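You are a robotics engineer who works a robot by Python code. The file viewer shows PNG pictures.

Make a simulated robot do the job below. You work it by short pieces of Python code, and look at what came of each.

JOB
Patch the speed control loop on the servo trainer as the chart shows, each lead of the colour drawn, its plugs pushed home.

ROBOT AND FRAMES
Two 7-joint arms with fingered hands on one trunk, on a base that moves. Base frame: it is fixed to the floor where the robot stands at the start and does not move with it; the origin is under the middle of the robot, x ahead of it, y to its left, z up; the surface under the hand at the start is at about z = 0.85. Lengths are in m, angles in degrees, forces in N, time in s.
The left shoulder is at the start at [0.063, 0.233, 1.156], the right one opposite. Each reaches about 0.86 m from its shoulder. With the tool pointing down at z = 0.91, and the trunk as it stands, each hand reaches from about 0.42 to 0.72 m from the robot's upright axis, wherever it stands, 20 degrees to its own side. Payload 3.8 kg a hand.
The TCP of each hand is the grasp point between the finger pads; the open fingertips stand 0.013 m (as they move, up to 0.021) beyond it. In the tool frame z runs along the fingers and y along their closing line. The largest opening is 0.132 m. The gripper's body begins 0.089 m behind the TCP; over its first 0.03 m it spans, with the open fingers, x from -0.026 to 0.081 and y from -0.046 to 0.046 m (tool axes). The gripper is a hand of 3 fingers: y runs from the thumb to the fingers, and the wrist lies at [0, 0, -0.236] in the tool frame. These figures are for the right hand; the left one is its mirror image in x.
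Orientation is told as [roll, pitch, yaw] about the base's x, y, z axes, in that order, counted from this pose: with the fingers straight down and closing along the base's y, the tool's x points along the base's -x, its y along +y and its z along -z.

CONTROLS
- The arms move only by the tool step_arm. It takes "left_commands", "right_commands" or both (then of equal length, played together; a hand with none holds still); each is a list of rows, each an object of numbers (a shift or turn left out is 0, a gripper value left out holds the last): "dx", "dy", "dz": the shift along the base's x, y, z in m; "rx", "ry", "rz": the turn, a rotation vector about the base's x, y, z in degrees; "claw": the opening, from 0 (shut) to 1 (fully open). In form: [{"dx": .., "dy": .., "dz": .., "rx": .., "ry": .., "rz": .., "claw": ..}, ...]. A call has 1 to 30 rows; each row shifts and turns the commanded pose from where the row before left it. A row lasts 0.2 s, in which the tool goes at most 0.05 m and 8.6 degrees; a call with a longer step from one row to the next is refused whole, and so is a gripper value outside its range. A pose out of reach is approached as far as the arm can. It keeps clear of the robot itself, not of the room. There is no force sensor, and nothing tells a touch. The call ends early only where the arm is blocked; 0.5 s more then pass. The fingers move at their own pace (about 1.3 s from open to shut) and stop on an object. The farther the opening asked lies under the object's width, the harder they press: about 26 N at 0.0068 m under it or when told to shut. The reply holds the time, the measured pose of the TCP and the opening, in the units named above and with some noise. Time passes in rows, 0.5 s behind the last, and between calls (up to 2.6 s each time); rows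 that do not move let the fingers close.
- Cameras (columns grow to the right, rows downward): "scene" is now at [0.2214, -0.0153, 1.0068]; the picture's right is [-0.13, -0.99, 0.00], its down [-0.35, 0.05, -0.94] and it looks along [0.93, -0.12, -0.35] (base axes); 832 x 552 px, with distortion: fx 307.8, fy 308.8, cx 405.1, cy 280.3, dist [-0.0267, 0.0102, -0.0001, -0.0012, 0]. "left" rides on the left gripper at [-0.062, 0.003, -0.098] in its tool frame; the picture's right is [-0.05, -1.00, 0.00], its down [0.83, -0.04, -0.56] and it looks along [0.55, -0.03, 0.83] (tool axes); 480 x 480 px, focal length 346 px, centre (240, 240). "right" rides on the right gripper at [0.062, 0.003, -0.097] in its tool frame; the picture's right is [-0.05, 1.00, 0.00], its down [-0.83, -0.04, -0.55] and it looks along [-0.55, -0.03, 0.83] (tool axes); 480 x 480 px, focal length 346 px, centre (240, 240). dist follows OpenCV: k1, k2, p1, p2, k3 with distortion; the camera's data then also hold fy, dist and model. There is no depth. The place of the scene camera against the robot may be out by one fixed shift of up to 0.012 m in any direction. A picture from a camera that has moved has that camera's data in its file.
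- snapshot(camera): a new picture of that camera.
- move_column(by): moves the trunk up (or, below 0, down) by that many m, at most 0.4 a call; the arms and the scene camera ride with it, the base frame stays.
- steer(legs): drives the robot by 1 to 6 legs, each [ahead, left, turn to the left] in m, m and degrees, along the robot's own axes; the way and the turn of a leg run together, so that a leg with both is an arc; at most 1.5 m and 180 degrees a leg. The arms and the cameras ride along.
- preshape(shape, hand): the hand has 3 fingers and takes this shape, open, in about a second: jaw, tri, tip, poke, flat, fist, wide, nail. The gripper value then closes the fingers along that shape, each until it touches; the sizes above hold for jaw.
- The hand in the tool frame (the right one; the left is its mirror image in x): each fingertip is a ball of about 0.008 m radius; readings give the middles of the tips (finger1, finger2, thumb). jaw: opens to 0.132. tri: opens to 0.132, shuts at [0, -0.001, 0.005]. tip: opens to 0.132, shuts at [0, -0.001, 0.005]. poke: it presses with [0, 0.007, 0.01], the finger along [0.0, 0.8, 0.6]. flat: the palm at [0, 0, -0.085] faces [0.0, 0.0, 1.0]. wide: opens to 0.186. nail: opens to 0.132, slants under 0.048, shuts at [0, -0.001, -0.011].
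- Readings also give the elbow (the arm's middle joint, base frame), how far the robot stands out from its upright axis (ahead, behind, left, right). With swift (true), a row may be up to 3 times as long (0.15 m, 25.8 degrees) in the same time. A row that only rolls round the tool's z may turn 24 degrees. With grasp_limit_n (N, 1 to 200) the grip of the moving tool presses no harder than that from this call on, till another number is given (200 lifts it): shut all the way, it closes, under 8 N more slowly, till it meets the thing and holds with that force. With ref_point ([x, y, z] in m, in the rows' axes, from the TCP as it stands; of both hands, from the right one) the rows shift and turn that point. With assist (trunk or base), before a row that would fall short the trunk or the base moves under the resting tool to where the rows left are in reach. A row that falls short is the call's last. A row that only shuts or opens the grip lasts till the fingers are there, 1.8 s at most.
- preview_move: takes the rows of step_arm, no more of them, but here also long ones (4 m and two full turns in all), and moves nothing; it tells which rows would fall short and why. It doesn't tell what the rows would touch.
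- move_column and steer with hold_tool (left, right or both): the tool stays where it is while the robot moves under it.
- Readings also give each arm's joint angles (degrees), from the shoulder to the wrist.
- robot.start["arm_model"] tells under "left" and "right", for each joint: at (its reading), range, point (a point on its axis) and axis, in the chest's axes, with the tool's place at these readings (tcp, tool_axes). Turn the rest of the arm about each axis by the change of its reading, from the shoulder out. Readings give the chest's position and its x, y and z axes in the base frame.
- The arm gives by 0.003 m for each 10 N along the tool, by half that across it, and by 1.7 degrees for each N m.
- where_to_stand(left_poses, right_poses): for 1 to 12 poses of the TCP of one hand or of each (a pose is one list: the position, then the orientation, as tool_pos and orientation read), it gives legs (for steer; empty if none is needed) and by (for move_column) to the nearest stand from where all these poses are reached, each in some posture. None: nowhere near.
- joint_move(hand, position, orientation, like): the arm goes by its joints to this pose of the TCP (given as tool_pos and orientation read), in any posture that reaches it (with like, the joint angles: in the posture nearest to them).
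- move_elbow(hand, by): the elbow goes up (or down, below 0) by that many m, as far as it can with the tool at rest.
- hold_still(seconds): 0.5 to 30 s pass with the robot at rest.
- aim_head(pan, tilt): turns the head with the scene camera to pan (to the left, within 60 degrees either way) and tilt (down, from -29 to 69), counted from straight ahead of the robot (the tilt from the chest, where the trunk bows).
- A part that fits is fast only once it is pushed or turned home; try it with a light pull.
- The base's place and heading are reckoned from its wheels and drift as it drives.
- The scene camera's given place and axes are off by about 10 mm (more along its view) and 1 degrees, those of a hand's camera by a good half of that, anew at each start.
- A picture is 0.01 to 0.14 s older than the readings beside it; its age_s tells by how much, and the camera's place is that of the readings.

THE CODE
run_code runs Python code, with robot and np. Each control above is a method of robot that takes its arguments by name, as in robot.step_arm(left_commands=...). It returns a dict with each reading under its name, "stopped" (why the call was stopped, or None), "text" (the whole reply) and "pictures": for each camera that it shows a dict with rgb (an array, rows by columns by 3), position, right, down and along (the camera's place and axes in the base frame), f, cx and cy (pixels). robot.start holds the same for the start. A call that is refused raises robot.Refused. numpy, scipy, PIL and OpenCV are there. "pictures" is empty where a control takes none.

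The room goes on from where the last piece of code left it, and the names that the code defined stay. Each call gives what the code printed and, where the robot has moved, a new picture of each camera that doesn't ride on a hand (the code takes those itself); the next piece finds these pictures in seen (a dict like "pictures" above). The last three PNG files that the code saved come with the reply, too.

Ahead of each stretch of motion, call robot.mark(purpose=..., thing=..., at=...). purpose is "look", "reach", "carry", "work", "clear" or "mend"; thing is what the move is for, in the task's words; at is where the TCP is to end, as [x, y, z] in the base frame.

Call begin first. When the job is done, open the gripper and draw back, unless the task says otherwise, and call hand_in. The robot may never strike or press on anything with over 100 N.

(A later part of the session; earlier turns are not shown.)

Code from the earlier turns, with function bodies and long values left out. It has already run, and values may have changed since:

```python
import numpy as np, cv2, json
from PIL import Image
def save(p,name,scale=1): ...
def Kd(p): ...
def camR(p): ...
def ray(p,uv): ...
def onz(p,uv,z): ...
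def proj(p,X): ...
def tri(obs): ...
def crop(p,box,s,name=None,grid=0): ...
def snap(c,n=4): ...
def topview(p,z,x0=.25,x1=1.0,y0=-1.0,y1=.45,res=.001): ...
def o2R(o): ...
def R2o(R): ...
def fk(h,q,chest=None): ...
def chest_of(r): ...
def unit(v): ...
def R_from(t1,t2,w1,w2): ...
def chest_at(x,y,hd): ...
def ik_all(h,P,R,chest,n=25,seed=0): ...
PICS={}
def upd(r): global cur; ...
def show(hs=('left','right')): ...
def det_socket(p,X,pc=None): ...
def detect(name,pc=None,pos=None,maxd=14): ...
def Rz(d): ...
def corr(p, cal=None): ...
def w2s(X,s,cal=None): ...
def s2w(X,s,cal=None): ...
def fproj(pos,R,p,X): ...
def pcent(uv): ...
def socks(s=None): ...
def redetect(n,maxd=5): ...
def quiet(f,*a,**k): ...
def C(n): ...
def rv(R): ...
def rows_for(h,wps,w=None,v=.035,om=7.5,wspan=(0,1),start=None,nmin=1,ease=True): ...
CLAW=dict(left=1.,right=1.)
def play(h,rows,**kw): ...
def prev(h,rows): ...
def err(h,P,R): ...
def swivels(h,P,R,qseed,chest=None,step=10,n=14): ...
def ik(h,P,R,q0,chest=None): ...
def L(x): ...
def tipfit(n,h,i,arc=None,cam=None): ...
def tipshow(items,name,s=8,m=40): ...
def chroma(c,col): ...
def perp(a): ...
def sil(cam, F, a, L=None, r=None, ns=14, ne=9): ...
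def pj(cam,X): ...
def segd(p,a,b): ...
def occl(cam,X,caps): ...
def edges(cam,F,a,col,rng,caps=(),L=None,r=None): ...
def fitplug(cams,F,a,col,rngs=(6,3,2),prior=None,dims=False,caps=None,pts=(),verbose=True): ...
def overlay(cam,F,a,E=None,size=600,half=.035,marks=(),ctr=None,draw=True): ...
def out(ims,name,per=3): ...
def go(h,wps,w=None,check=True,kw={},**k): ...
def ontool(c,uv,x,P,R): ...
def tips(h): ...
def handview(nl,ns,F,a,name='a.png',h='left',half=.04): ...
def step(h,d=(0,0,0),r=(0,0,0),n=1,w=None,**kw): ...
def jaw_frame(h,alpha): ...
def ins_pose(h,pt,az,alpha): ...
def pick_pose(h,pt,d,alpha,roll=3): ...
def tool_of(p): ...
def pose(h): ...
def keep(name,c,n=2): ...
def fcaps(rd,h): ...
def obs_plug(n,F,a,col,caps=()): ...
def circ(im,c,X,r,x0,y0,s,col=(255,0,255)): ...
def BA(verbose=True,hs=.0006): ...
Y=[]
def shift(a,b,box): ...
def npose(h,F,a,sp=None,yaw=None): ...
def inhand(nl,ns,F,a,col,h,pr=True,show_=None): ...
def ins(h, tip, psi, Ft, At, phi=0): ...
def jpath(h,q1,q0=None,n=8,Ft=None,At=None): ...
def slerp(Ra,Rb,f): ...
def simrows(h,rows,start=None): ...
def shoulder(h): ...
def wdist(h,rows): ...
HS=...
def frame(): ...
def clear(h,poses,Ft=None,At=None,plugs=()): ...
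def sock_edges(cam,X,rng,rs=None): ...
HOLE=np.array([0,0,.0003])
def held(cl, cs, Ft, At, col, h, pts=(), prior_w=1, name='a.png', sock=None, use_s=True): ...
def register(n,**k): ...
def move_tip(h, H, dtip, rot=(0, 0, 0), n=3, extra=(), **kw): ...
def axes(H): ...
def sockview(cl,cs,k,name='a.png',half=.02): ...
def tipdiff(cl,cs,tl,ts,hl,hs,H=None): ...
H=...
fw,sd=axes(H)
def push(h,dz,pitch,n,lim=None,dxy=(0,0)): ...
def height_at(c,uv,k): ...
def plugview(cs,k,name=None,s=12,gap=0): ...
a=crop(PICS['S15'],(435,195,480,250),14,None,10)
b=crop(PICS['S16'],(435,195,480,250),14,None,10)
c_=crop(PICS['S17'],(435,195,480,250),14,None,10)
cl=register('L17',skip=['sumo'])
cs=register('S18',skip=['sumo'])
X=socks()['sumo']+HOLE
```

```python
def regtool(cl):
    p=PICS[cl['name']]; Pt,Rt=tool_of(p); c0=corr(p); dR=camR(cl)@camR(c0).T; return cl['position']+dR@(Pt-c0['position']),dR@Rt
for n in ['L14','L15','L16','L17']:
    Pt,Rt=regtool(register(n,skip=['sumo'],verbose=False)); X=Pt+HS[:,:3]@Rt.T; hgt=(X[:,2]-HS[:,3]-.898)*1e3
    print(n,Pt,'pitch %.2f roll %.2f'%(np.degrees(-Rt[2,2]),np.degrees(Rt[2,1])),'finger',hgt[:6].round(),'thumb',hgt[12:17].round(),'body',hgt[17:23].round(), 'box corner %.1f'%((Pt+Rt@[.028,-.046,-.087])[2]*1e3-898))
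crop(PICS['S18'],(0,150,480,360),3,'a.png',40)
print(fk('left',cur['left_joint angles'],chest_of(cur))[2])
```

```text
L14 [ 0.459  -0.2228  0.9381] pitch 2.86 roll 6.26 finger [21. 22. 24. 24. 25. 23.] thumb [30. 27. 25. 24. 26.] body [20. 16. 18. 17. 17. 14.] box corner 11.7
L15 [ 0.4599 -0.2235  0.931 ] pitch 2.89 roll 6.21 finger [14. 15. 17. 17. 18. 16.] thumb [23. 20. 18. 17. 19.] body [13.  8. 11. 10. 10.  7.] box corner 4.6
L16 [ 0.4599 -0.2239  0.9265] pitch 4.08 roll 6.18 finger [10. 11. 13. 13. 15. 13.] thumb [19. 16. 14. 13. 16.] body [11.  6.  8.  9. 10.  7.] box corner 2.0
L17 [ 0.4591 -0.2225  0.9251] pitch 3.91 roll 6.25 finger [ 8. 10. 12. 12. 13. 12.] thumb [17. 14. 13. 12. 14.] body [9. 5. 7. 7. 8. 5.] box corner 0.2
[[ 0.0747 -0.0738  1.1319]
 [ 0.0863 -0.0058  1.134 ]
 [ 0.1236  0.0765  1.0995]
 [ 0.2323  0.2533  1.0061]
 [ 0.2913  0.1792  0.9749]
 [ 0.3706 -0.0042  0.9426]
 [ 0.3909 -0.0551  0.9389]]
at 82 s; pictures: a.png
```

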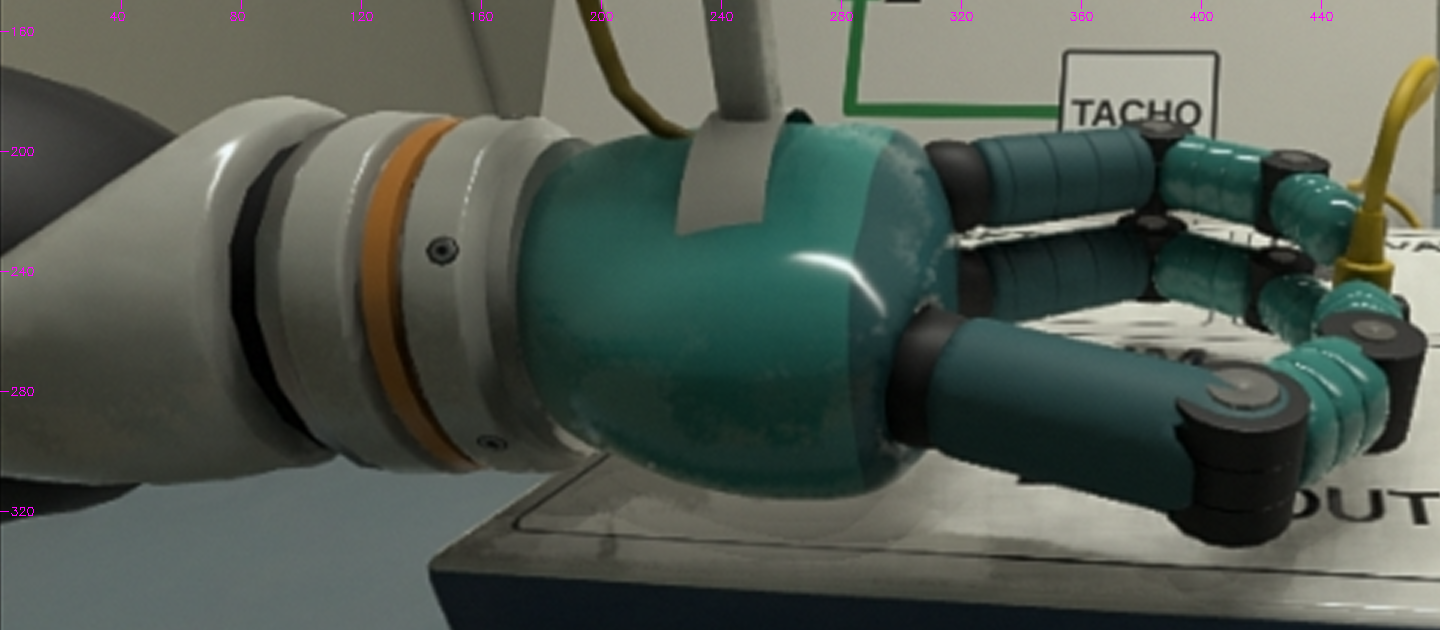

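```python
cl=register('L17',verbose=False); cs=register('S18',skip=['sumo'],verbose=False)
crop(PICS['L17'],(205,190,285,340),7,'a.png',10)
X=socks()['sumo']+HOLE
print('hole px',pj(cl,X),'vertical at 36mm',pj(cl,X+[0,0,.036]),pj(cs,X+[0,0,.036]),'46mm',pj(cl,X+[0,0,.046]),pj(cs,X+[0,0,.046]))
T,e=tri([(cl,(241,230)),(cs,(454,236.6))]); print('shoulder',((T-X)*1e3).round(1),e)
T,e=tri([(cl,(237.3,198)),(cs,(456.2,220.3))]); print('relief top',((T-X)*1e3).round(1),e)
```

```text
hole px [[246.8066 309.9546]] vertical at 36mm [[240.5567 229.383 ]] [[450.9182 236.4745]] 46mm [[238.3188 200.5332]] [[451.9869 219.7849]]
shoulder [ 0.5 -1.5 35.4] [array([-0.1794, -1.9559]), array([-0.5988,  0.8211])]
relief top [ 1.3 -2.4 45.4] [array([-0.0378, -0.4373]), array([-0.1145,  0.1883])]
at 82 s; pictures: a.png
```

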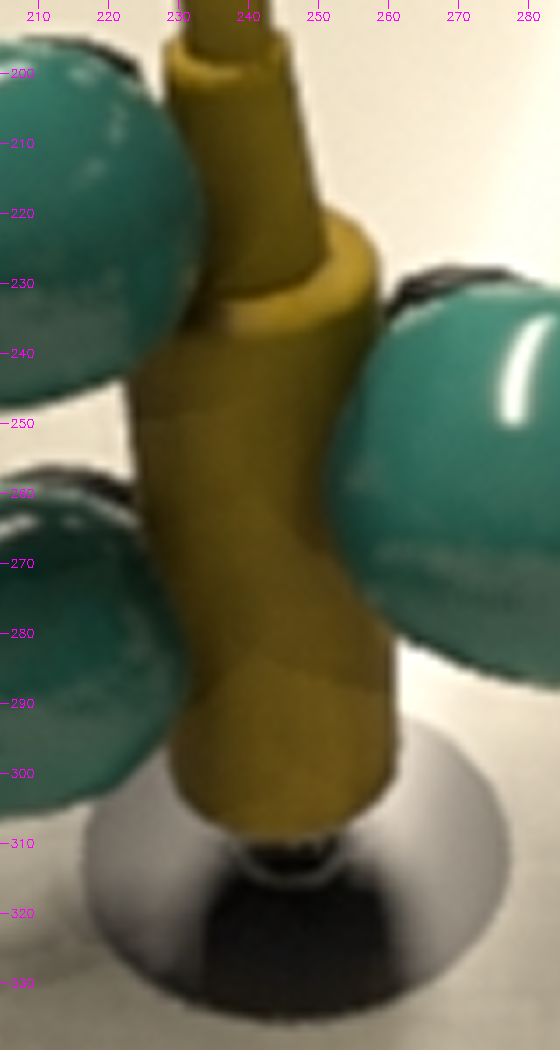

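```python
def look2(tag,k,h='left',box=(430,205,480,265)):
    global cl,cs
    hn=('L' if h=='left' else 'R')+tag
    keep(hn,h,1); keep('S'+tag,'scene',1); cl=register(hn,skip=[k],verbose=False); cs=register('S'+tag,skip=[k],verbose=False)
    X=socks()[k]+HOLE; Pt,Rt=regtool(cl); print('tool',Pt,'pitch %.2f roll %.2f'%(np.degrees(-Rt[2,2]),np.degrees(Rt[2,1])))
    out([overlay(c,X,np.array([0,0,-1.]),None,750,hf,ctr=X+[0,0,.018],marks=[X+[0,0,.03],X+[0,0,.04]],draw=False) for c,hf in((cl,.03),(cs,.028))],'a.png')
r=push('left',0,0,2,dxy=-fw[:2]*.002)
look2('19','sumo')
print('plug in hand',shift(PICS['L14'],PICS['L19'],(225,215,262,245)),'plug in head',shift(PICS['S18'],PICS['S19'],(450,214,468,241)))
```

```text
t 82.3 stopped None base [0.0555, -0.2514, 5.2] chest [0.0716, -0.2488, 1.1381] head [4.9, 25.0]
left [0.4566, -0.2216, 0.9251] [58.6, -82.6, -127.0] w 0.0051 q [52.2, 63.6, -62.2, 124.3, -139.9, -6.0, -79.8] elb [0.2284, 0.2559, 1.0074] 
   tips [[-0.0125, 0.0106, -0.0103], [0.0124, 0.0105, -0.0105], [0.0005, -0.0126, -0.0119]]
tool [ 0.458  -0.2204  0.9241] pitch 3.92 roll 6.27
plug in hand (array([-0.57, -4.37], dtype=float32), 0.992) plug in head (array([-3.4 ,  1.04], dtype=float32), 0.927)
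at 82 s; pictures: scene, a.png
```

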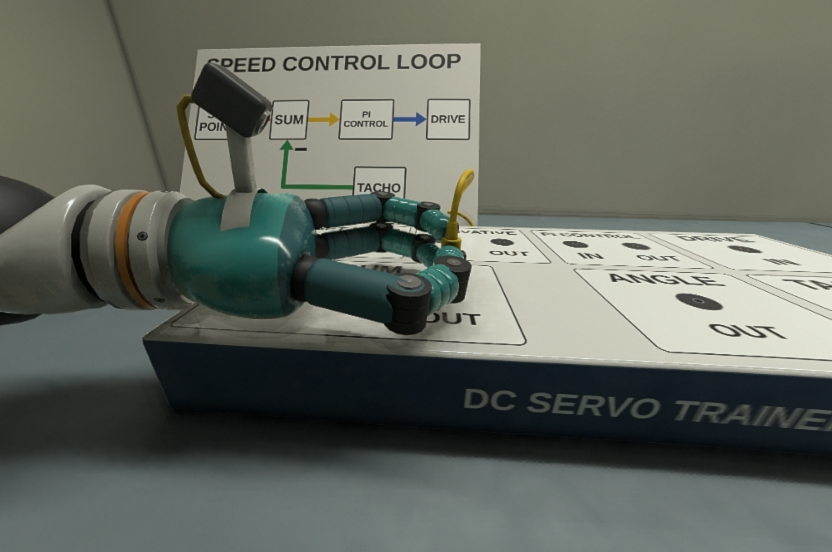

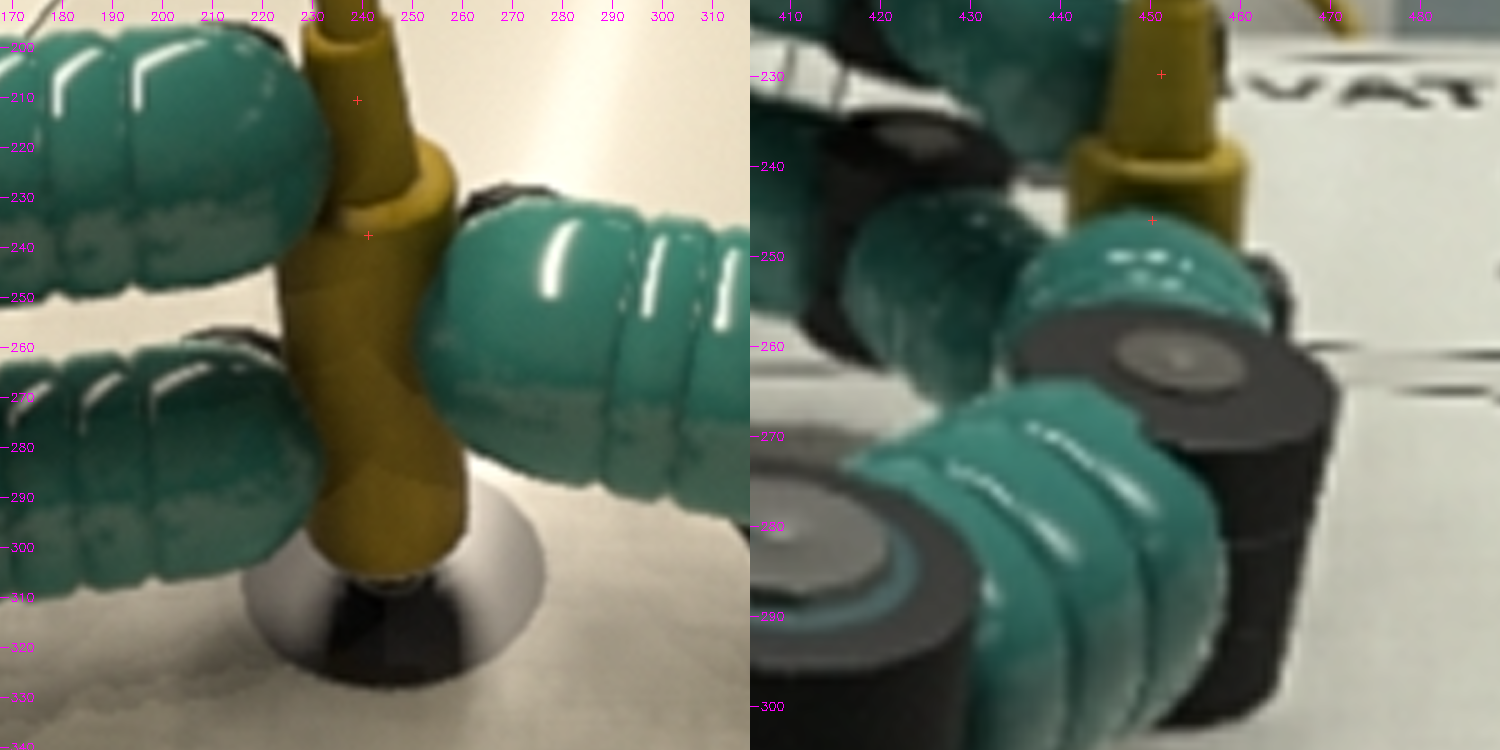

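```python
r=push('left',.005,2.2,3,dxy=fw[:2]*.0004)
look2('20','sumo')
print('plug in hand',shift(PICS['L14'],PICS['L20'],(225,215,262,245)),'plug in head',shift(PICS['S19'],PICS['S20'],(446,216,464,242)))
```

```text
t 83.3 stopped None base [0.0555, -0.2514, 5.2] chest [0.0717, -0.2486, 1.1381] head [4.9, 25.0]
left [0.4571, -0.2212, 0.922] [47.3, -81.4, -115.6] w 0.0053 q [52.7, 63.7, -62.2, 124.9, -139.6, -3.6, -79.7] elb [0.2331, 0.2551, 1.0067] 
   tips [[-0.0125, 0.0106, -0.0103], [0.0124, 0.0105, -0.0105], [0.0005, -0.0126, -0.0119]]
tool [ 0.4581 -0.2208  0.9198] pitch 5.86 roll 6.23
plug in hand (array([-0.4 , -5.83], dtype=float32), 0.99) plug in head (array([1.08, 6.03], dtype=float32), 0.956)
at 83 s; pictures: scene, a.png
```

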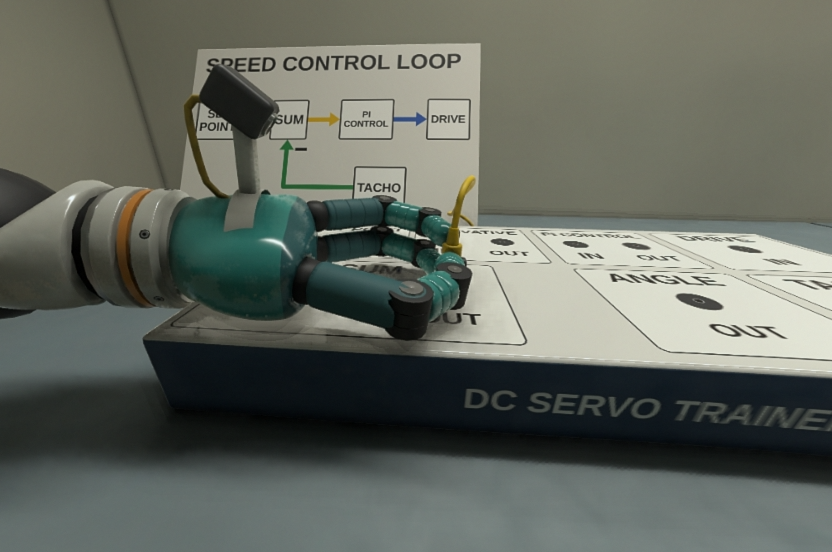

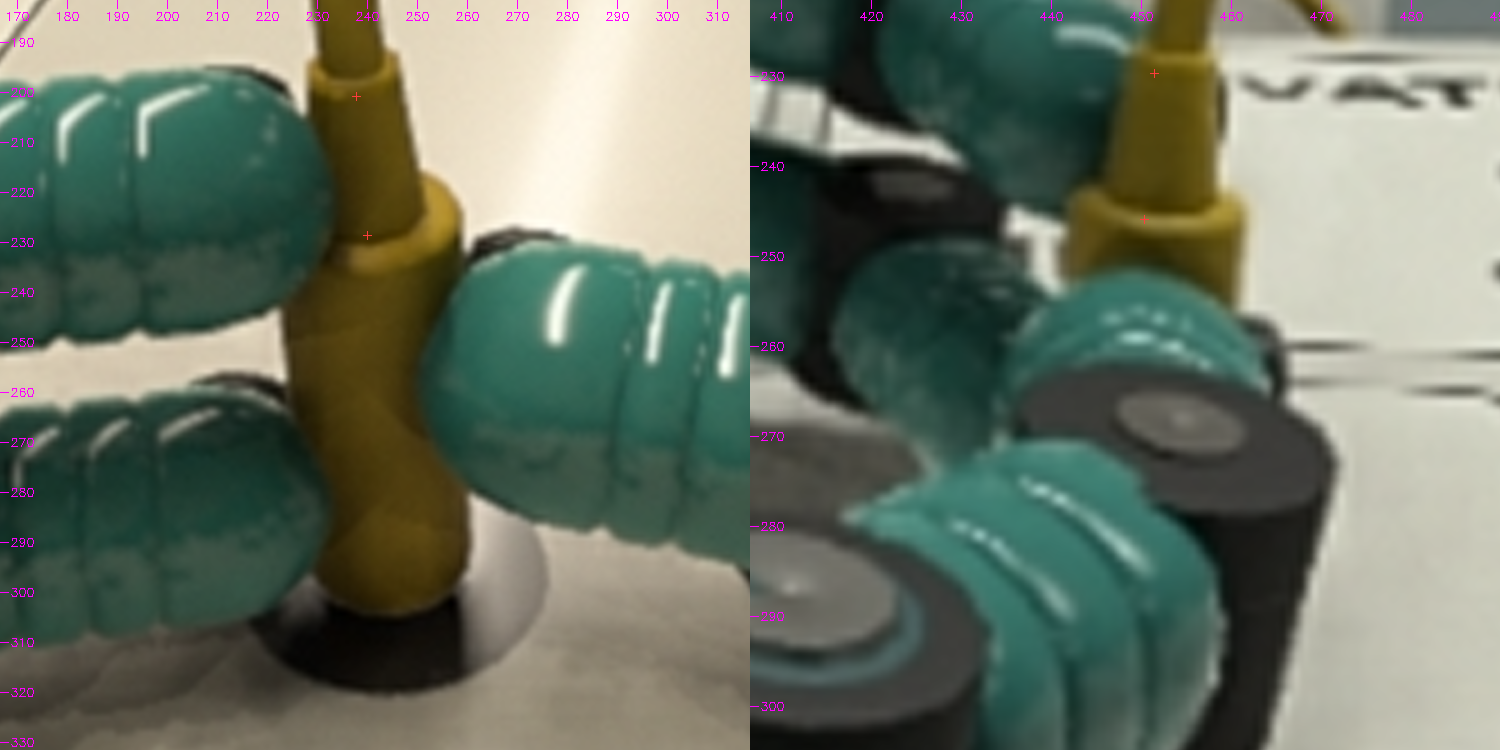

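```python
r=push('left',.003,1.0,2)
look2('21','sumo')
print('plug in hand',shift(PICS['L14'],PICS['L21'],(225,215,262,245)),'plug in head',shift(PICS['S20'],PICS['S21'],(447,222,465,248)))
```

```text
t 83.9 stopped None base [0.0555, -0.2514, 5.2] chest [0.0719, -0.2486, 1.137] head [4.9, 25.0]
left [0.4573, -0.2212, 0.9197] [44.2, -81.0, -112.8] w 0.0053 q [53.4, 64.0, -63.0, 124.8, -139.5, -3.5, -79.5] elb [0.238, 0.2531, 1.0129] 
   tips [[-0.0125, 0.0106, -0.0103], [0.0124, 0.0105, -0.0105], [0.0005, -0.0126, -0.0119]]
tool [ 0.4583 -0.2207  0.9179] pitch 6.52 roll 6.15
plug in hand (array([-0.36, -6.25], dtype=float32), 0.989) plug in head (array([-0.35,  2.02], dtype=float32), 0.975)
at 84 s; pictures: scene, a.png
```

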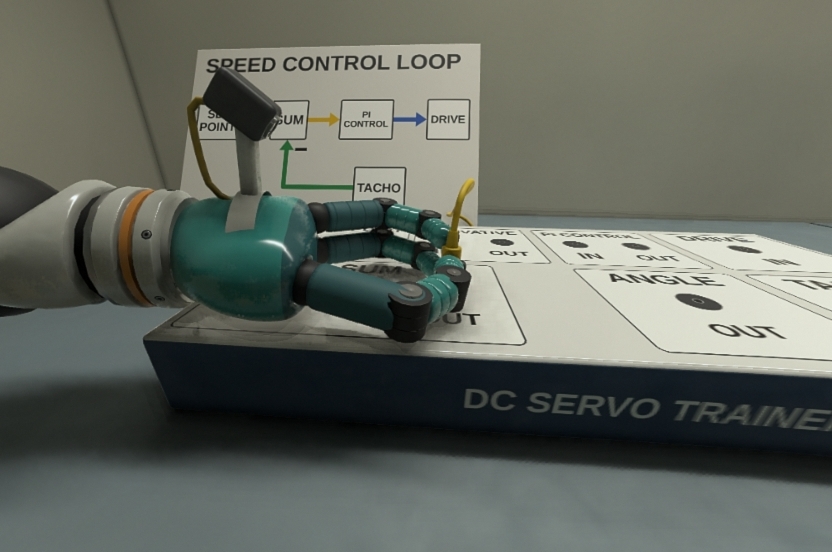

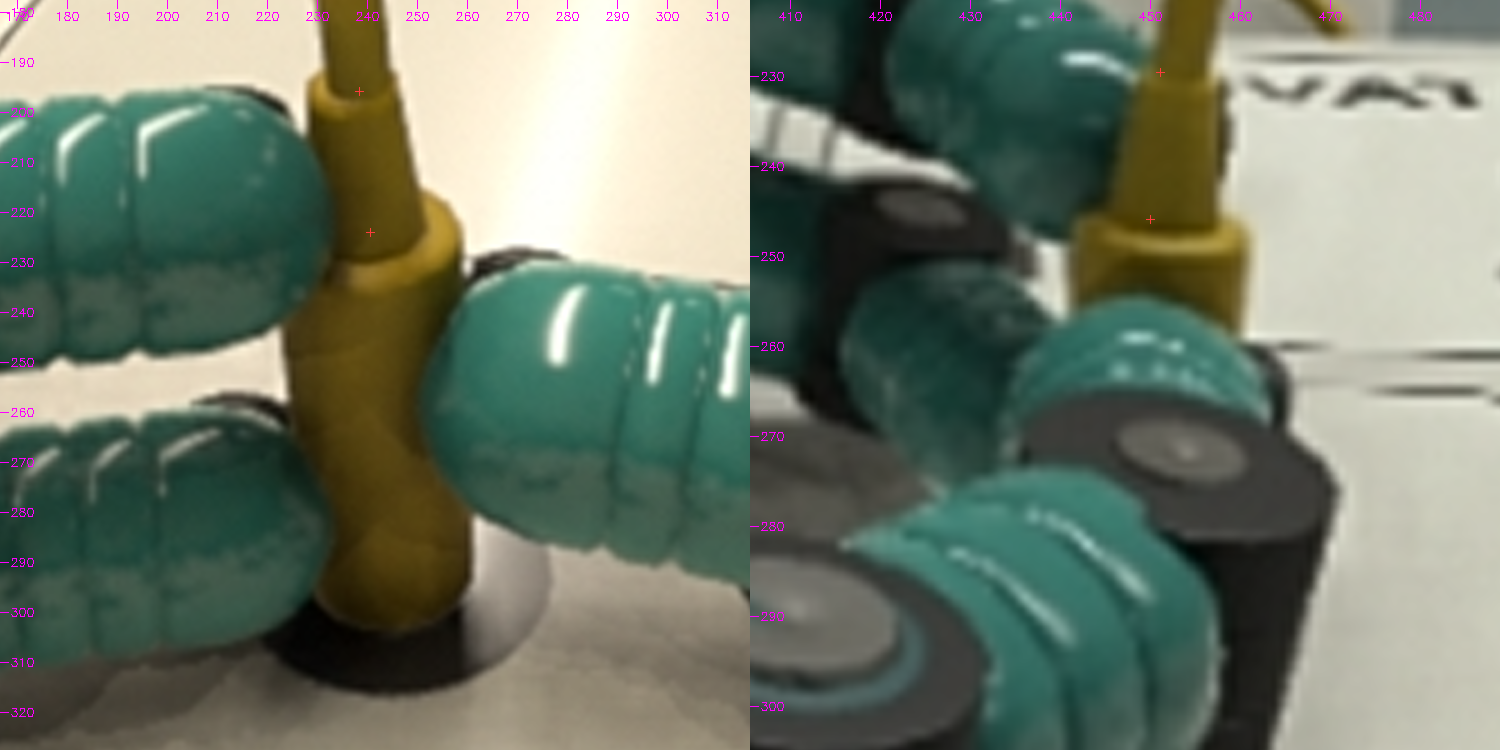

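```python
r=push('left',.0015,0.3,1)
look2('22','sumo')
print('plug in hand',shift(PICS['L14'],PICS['L22'],(225,215,262,245)),'plug in head',shift(PICS['S21'],PICS['S22'],(449,224,465,250)),'panel',shift(PICS['S21'],PICS['S22'],(470,230,560,270)),'knuckle',shift(PICS['S21'],PICS['S22'],(440,262,470,290)))
X=socks()['sumo']+HOLE; cl=register('L22',verbose=False)
out([overlay(cl,X,np.array([0,0,-1.]),None,750,.018,ctr=X+[0,0,.004])],'b.png')
```

```text
t 84.4 stopped None base [0.0555, -0.2514, 5.2] chest [0.0719, -0.2484, 1.137] head [4.9, 25.0]
left [0.4572, -0.2213, 0.9192] [41.8, -80.6, -110.5] w 0.0051 q [54.1, 64.2, -63.5, 124.9, -139.3, -3.1, -79.2] elb [0.2394, 0.2539, 1.0149] 
   tips [[-0.0125, 0.0106, -0.0103], [0.0124, 0.0105, -0.0105], [0.0005, -0.0126, -0.0119]]
tool [ 0.4579 -0.2205  0.9173] pitch 7.02 roll 6.18
plug in hand (array([-0.11, -7.09], dtype=float32), 0.983) plug in head (array([-0.02,  0.32], dtype=float32), 0.997) panel (array([0.11, 0.05], dtype=float32), 0.994) knuckle (array([-0.3 ,  1.02], dtype=float32), 0.996)
at 84 s; pictures: scene, a.png, b.png
```

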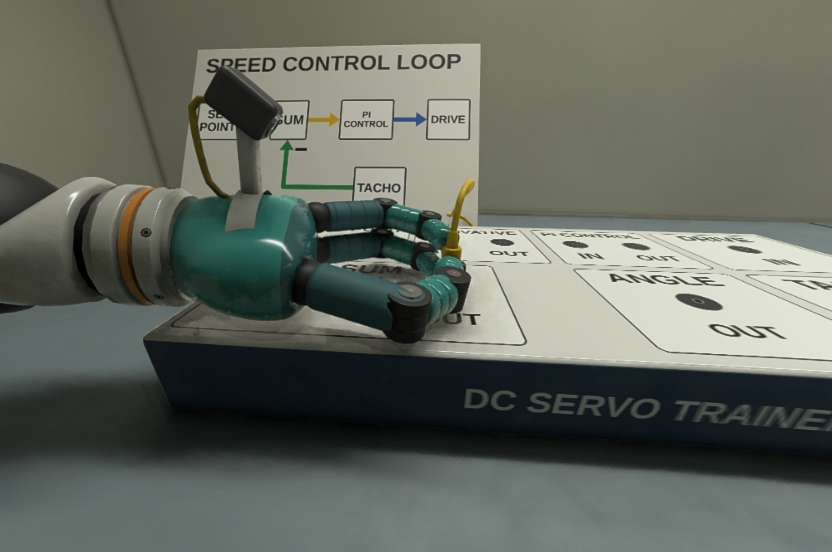

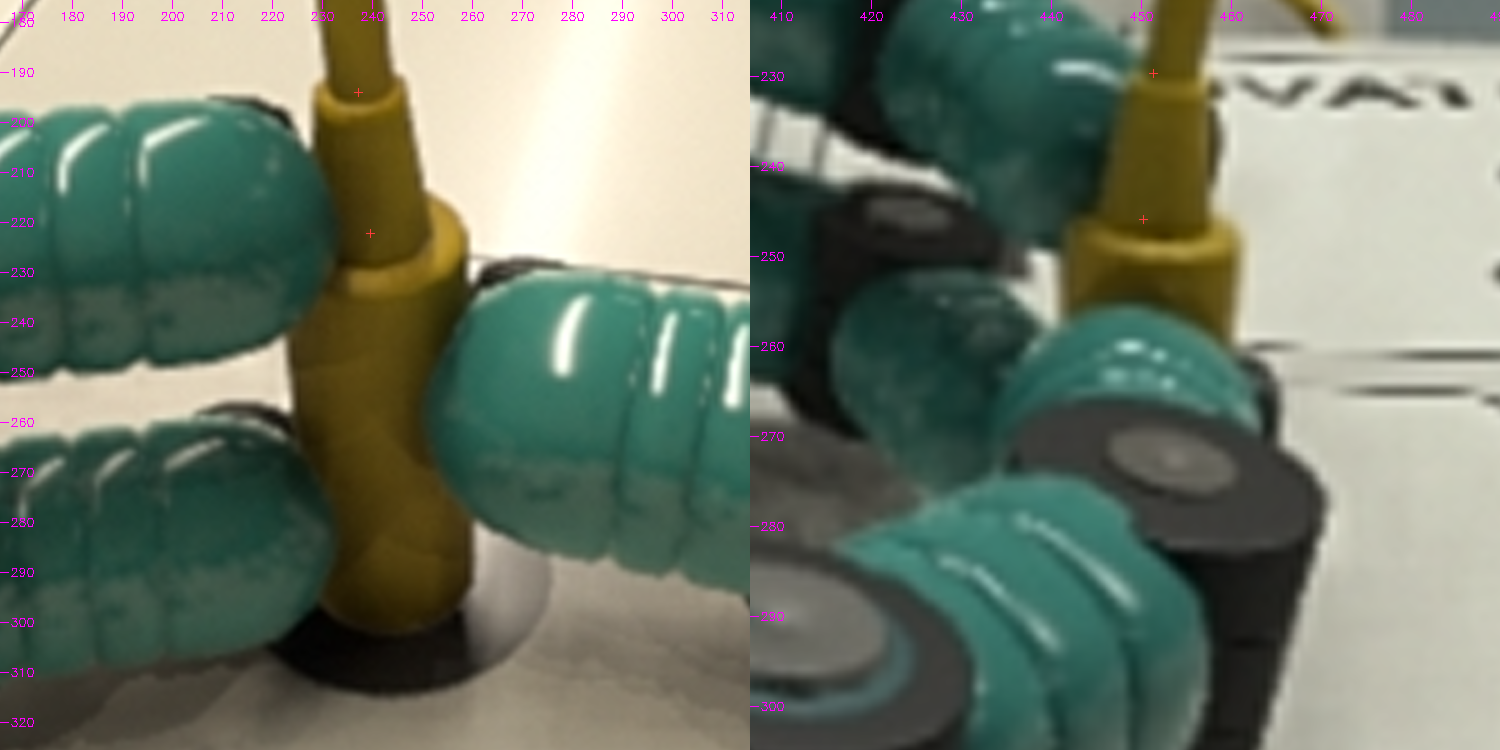

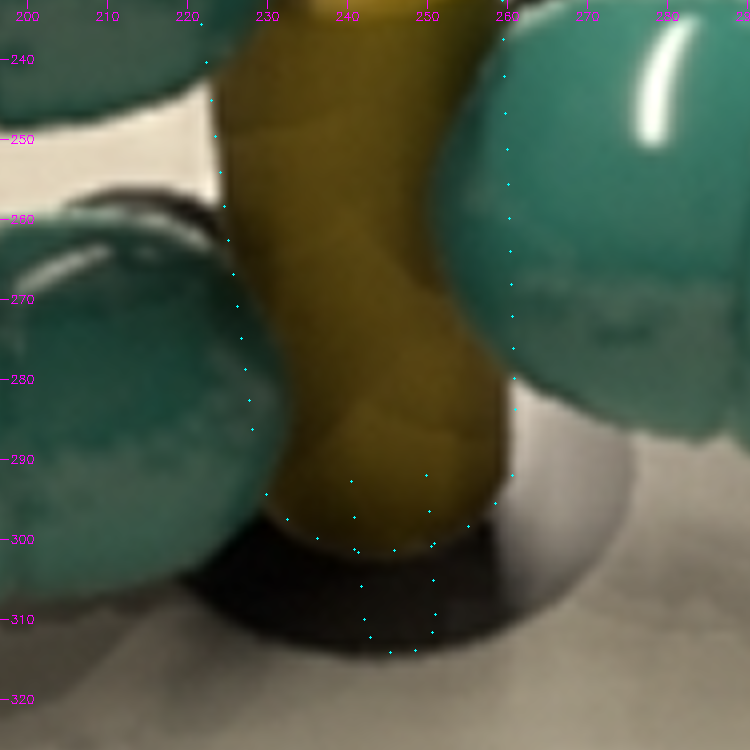

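```python
r=push('left',-.0078,0,3)
look2('23','sumo')
print('plug in hand',shift(PICS['L14'],PICS['L23'],(225,215,262,245)),'plug in head',shift(PICS['S22'],PICS['S23'],(449,224,465,250)),'panel',shift(PICS['S22'],PICS['S23'],(470,230,560,270)),'knuckle',shift(PICS['S22'],PICS['S23'],(440,262,470,290)))
save(PICS['L23'],'b.png',2)
```

```text
t 85.2 stopped None base [0.0555, -0.2514, 5.2] chest [0.0723, -0.2482, 1.1374] head [4.9, 25.0]
left [0.4572, -0.2211, 0.92] [38.6, -80.4, -107.2] w 0.0052 q [54.2, 64.5, -63.1, 125.5, -139.0, -2.1, -79.0] elb [0.2367, 0.255, 1.0145] 
   tips [[-0.0125, 0.0106, -0.0103], [0.0124, 0.0105, -0.0105], [0.0005, -0.0126, -0.0119]]
tool [ 0.4579 -0.2205  0.9179] pitch 7.55 roll 5.97
plug in hand (array([ 0.23, -5.26], dtype=float32), 0.987) plug in head (array([ 0.27, -0.72], dtype=float32), 0.991) panel (array([ 0.13, -0.59], dtype=float32), 0.943) knuckle (array([ 0.47, -2.14], dtype=float32), 0.989)
at 85 s; pictures: scene, a.png, b.png
```

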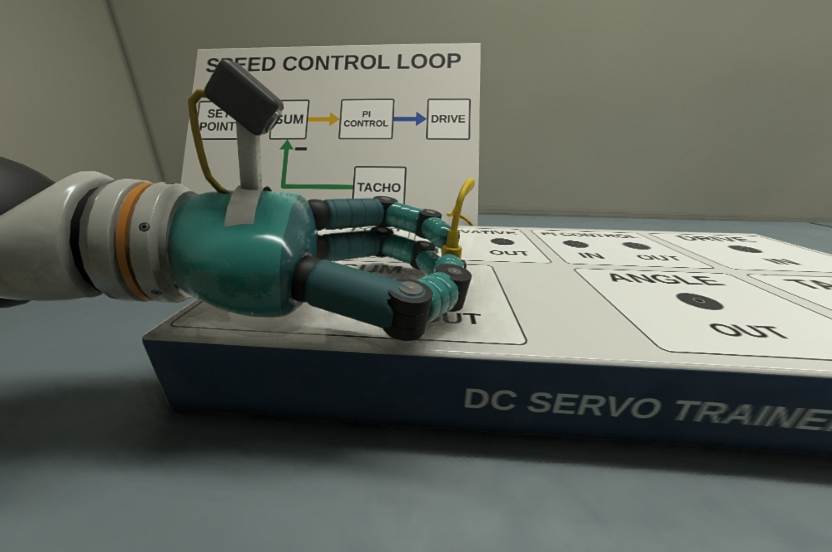

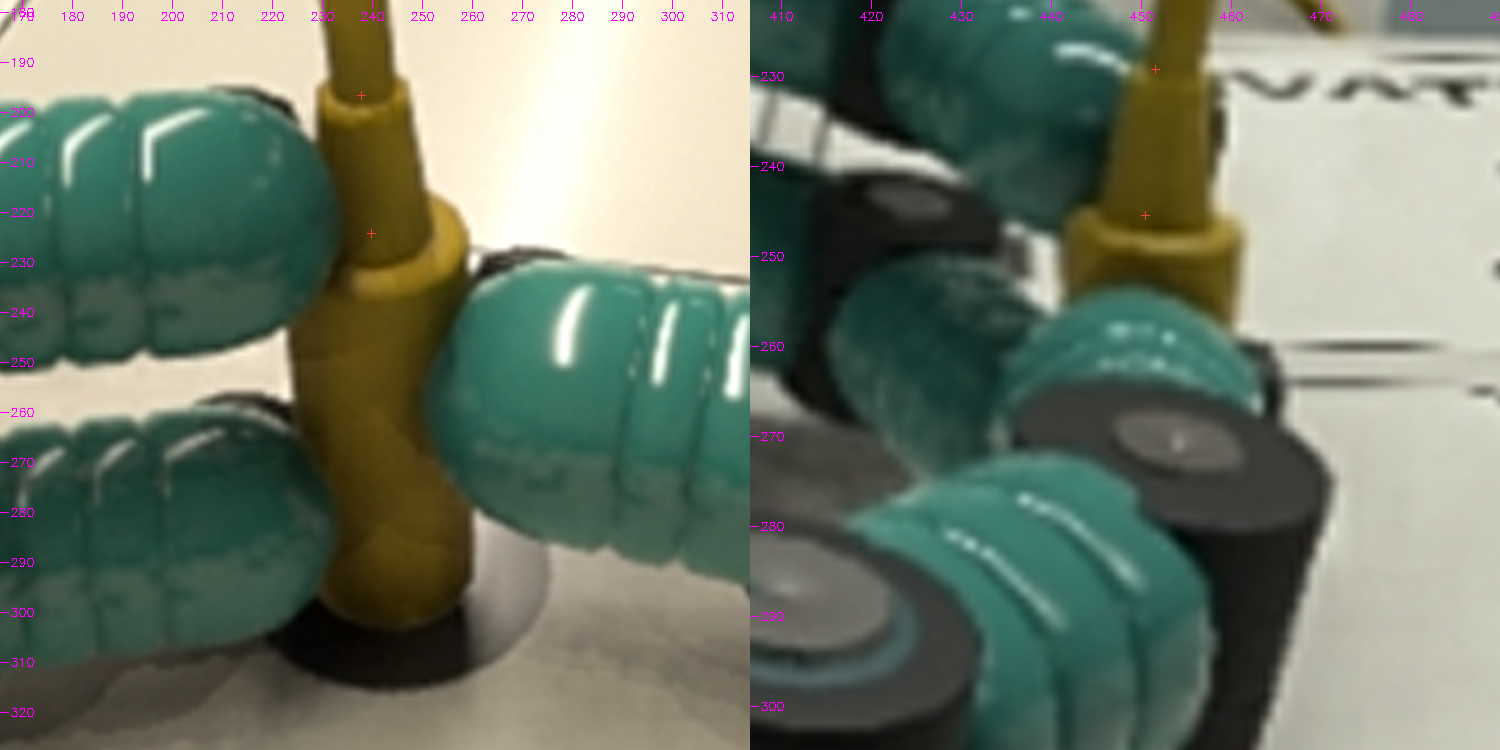

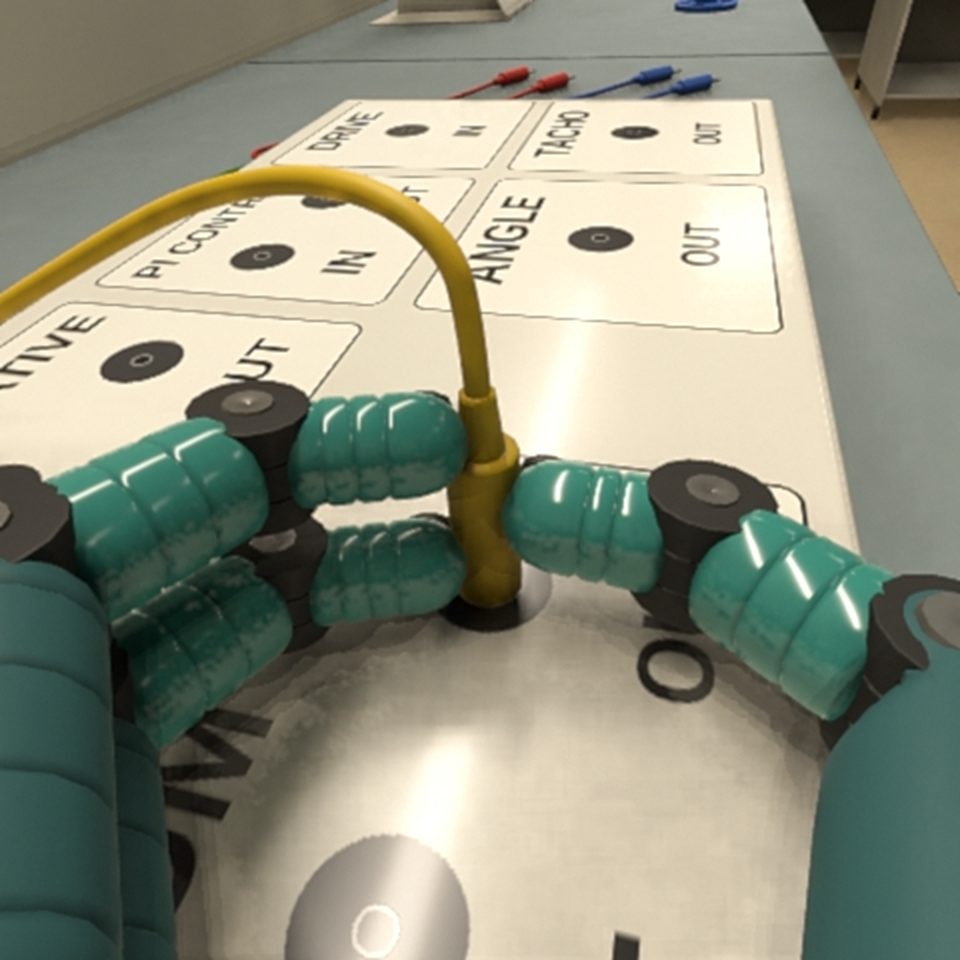

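```python
robot.mark(purpose="clear",thing="yellow plug in SUM OUT",at=[0.445,-0.19,0.95])
r=upd(robot.step_arm(left_commands=[dict(claw=.022/.132)],grasp_limit_n=200)); CLAW['left']=.022/.132
Pl,Rl=pose('left'); F1,a1=Y[0]; a1=unit([a1[0],a1[1],0])
Ph,Rh=npose('left',F1,a1); Ph[2]=.915
wps=[(Pl-fw*.028+[0,0,.006],Rl),(Pl-fw*.04+[.01,0,.05],slerp(Rl,Rh,.05)),(np.array([.52,-.13,.99]),slerp(Rl,Rh,.4)),(Ph+[-.02,-.04,.05],slerp(Rl,Rh,.85)),(Ph,Rh)]
rows=rows_for('left',wps,v=.03,om=7.5); print(clear('left',simrows('left',rows),plugs=['sumo']),wdist('left',rows).min()); prev('left',rows)
```

```text
[[  5  25  52  56  59  62  64  65  66  67  67  67  67  67  69  73  78  83  85  82  76  76  76]
 [ 52  73  99 103 107 109 111 113 114 114 115 115 114 114 113 112 111 109 107 100  86  72  66]
 [160 172 183 184 182 178 174 168 162 158 156 155 154 153 151 149 143 132 121 107  86  65  56]
 [  8  23  32  39  42  46  53  63  73  83  93 104 117 131 147 163 180 198 215 232 249 260 265]] 0.26
23 rows: every row is in reach
left fingertips at the last pose, as now bent (base frame): [[0.547, 0.075, 0.927], [0.536, 0.054, 0.927], [0.577, 0.047, 0.928]]
at 86 s; pictures: scene
```

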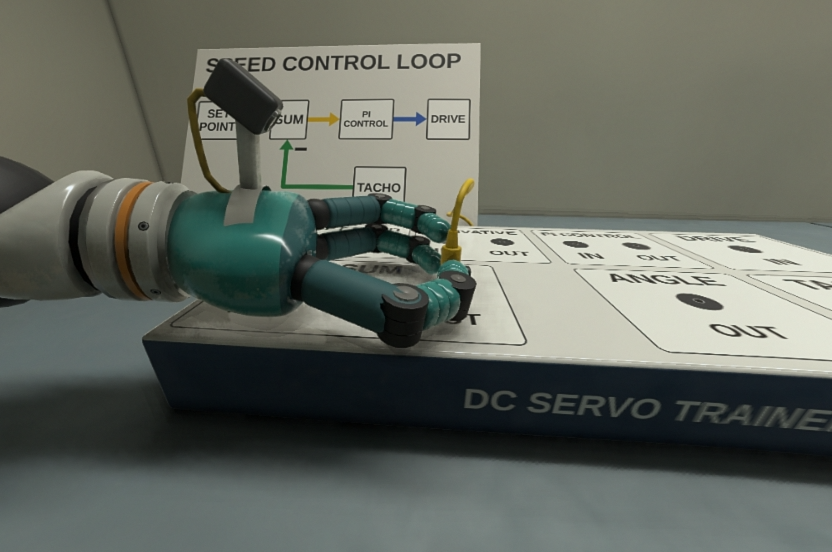

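```python
import inspect
robot.mark(purpose='reach',thing='second plug of the yellow lead',at=[0.559,0.057,0.915])
r=go('left',wps,v=.03,om=7.5)
keep('Ly2','left',2); keep('Sy2','scene',2)
save(PICS['Ly2'],'a.png',2); save(PICS['Sy2'],'b.png',2)
```

```text
t 91.4 stopped None base [0.0555, -0.2514, 5.2] chest [0.0725, -0.2483, 1.1372] head [4.9, 25.0]
left [0.5585, 0.0553, 0.9168] [0.4, 0.0, 63.1] w 0.0214 q [78.3, 60.8, -44.3, 92.6, -98.9, 102.8, 13.1] elb [0.3169, 0.2216, 1.0916] 
   tips [[-0.0122, 0.0191, -0.0112], [0.0121, 0.0187, -0.011], [0.0003, -0.0198, -0.012]]
err mm [-0.6  0.7 -0.2] deg [ 0.05  0.4  -0.28]
at 91 s; pictures: scene, a.png, b.png
```

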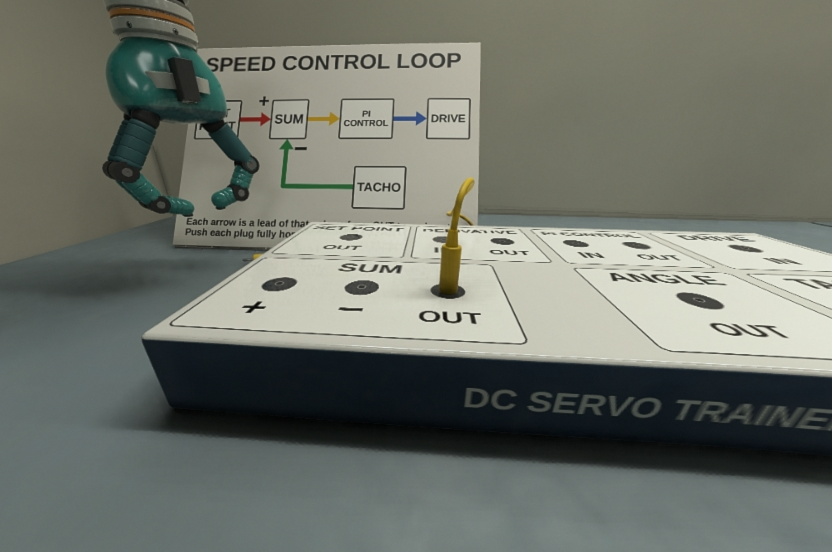

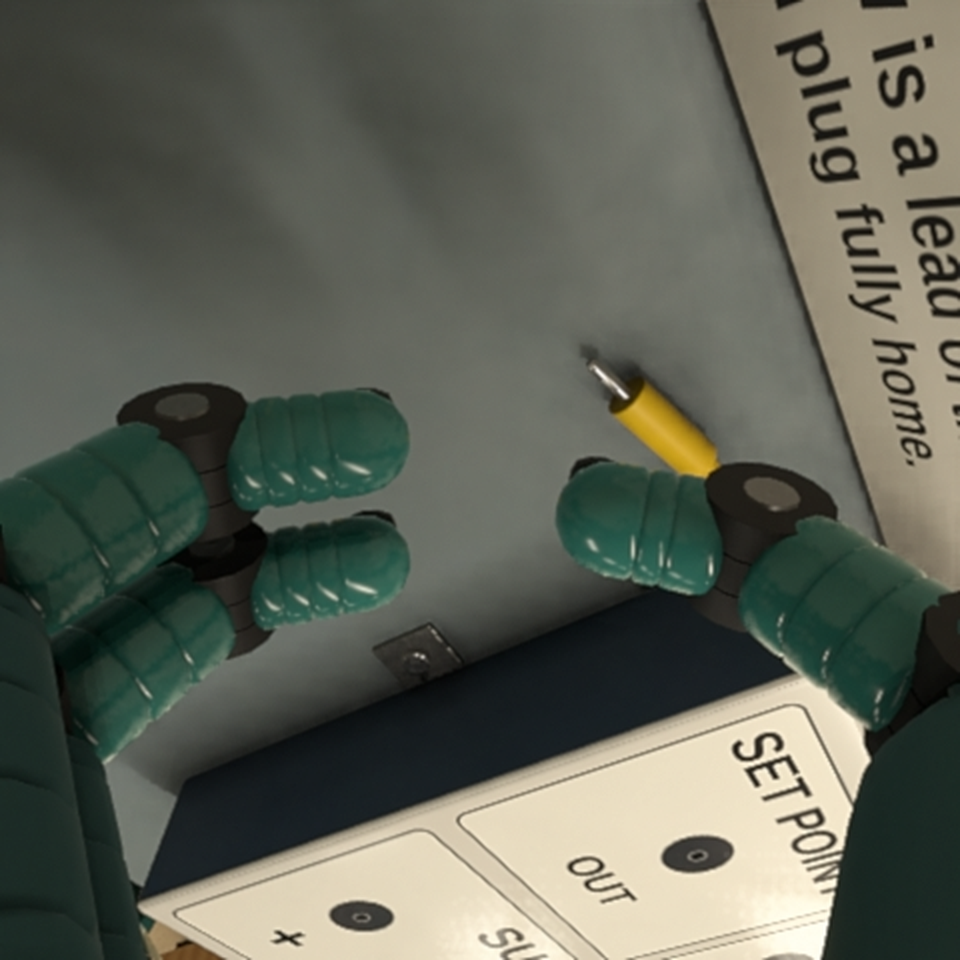

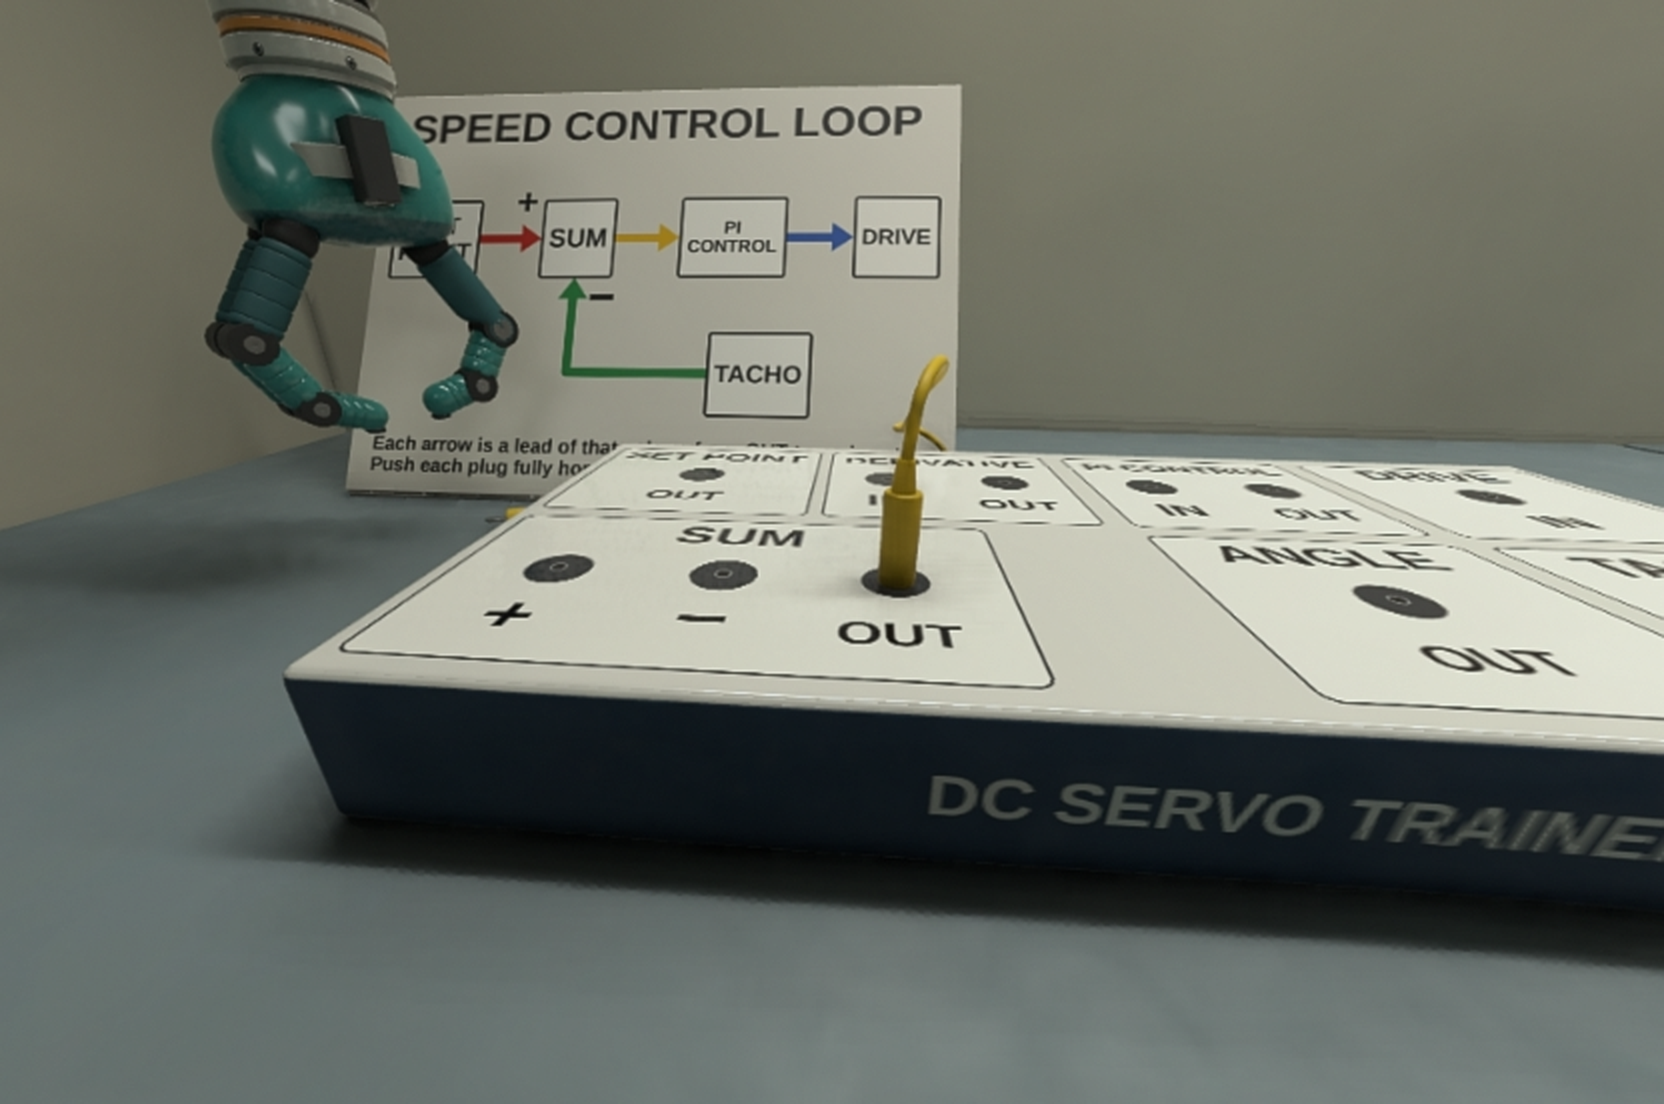

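```python
cl=register('Ly2'); cs=register('Sy2',skip=['sumo'])
F=onz(cl,(314,197.5),.8555); B=onz(cl,(352,233),.8555); T=onz(cl,(295,180),.8555)
print(F,B,T,np.linalg.norm(T-F),np.linalg.norm(B-F))
a=unit(F-B); print(a, COL if 'COL' in globals() else None)
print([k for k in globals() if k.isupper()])
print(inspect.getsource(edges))
Image.fromarray(topview(cl,.853,x0=.42,x1=.70,y0=-.12,y1=.16,res=.0003)).save('a.png')
crop(cs,(220,225,300,285),10,'b.png',10)
print('chart base',onz(cl,(352,5),.85),onz(cl,(440,270),.85))
print('trainer base left wall',onz(cl,(95,388),.85),onz(cl,(322,297),.85))
```

```text
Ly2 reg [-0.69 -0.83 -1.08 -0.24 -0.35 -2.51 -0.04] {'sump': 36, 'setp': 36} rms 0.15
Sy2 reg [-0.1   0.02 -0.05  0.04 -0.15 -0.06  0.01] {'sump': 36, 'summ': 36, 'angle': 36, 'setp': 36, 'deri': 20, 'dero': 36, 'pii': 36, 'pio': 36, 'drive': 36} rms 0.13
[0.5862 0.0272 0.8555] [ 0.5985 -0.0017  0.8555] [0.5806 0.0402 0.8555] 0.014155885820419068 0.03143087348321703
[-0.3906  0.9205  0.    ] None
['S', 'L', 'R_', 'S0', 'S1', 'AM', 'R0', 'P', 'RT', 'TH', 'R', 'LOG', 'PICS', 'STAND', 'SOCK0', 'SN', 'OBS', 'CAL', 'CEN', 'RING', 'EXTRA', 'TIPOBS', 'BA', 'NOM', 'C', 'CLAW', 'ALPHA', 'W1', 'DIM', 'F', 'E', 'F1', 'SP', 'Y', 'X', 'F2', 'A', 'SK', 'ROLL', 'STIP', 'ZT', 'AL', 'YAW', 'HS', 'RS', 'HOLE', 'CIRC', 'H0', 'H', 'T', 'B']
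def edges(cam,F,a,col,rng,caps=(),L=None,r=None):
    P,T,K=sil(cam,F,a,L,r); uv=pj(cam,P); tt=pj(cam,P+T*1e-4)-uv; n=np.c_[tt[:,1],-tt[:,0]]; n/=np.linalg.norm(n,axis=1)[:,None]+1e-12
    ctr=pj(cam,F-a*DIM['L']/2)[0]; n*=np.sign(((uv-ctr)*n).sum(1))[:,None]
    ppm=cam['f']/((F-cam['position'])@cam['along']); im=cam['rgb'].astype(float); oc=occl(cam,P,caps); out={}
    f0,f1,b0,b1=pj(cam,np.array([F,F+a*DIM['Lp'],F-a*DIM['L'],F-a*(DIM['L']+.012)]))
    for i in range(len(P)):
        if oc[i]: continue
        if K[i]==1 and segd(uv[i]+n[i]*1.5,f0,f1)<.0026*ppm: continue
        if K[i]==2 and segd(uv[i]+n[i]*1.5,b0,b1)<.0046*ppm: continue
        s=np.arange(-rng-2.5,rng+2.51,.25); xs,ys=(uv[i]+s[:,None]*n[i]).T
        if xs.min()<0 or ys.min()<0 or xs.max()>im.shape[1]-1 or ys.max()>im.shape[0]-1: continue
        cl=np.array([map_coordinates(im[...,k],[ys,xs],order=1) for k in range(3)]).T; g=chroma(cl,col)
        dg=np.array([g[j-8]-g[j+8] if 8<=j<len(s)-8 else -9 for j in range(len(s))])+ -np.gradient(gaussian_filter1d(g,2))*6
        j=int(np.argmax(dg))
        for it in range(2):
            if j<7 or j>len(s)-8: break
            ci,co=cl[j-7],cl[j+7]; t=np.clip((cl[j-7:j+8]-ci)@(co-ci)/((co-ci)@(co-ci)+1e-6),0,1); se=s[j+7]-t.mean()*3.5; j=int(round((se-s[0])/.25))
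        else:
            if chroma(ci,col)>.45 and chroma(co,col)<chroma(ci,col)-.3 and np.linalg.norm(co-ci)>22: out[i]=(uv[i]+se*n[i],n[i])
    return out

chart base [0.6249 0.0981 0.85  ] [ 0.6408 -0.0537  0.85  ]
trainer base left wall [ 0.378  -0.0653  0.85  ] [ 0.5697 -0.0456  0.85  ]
at 91 s; pictures: a.png, b.png
```

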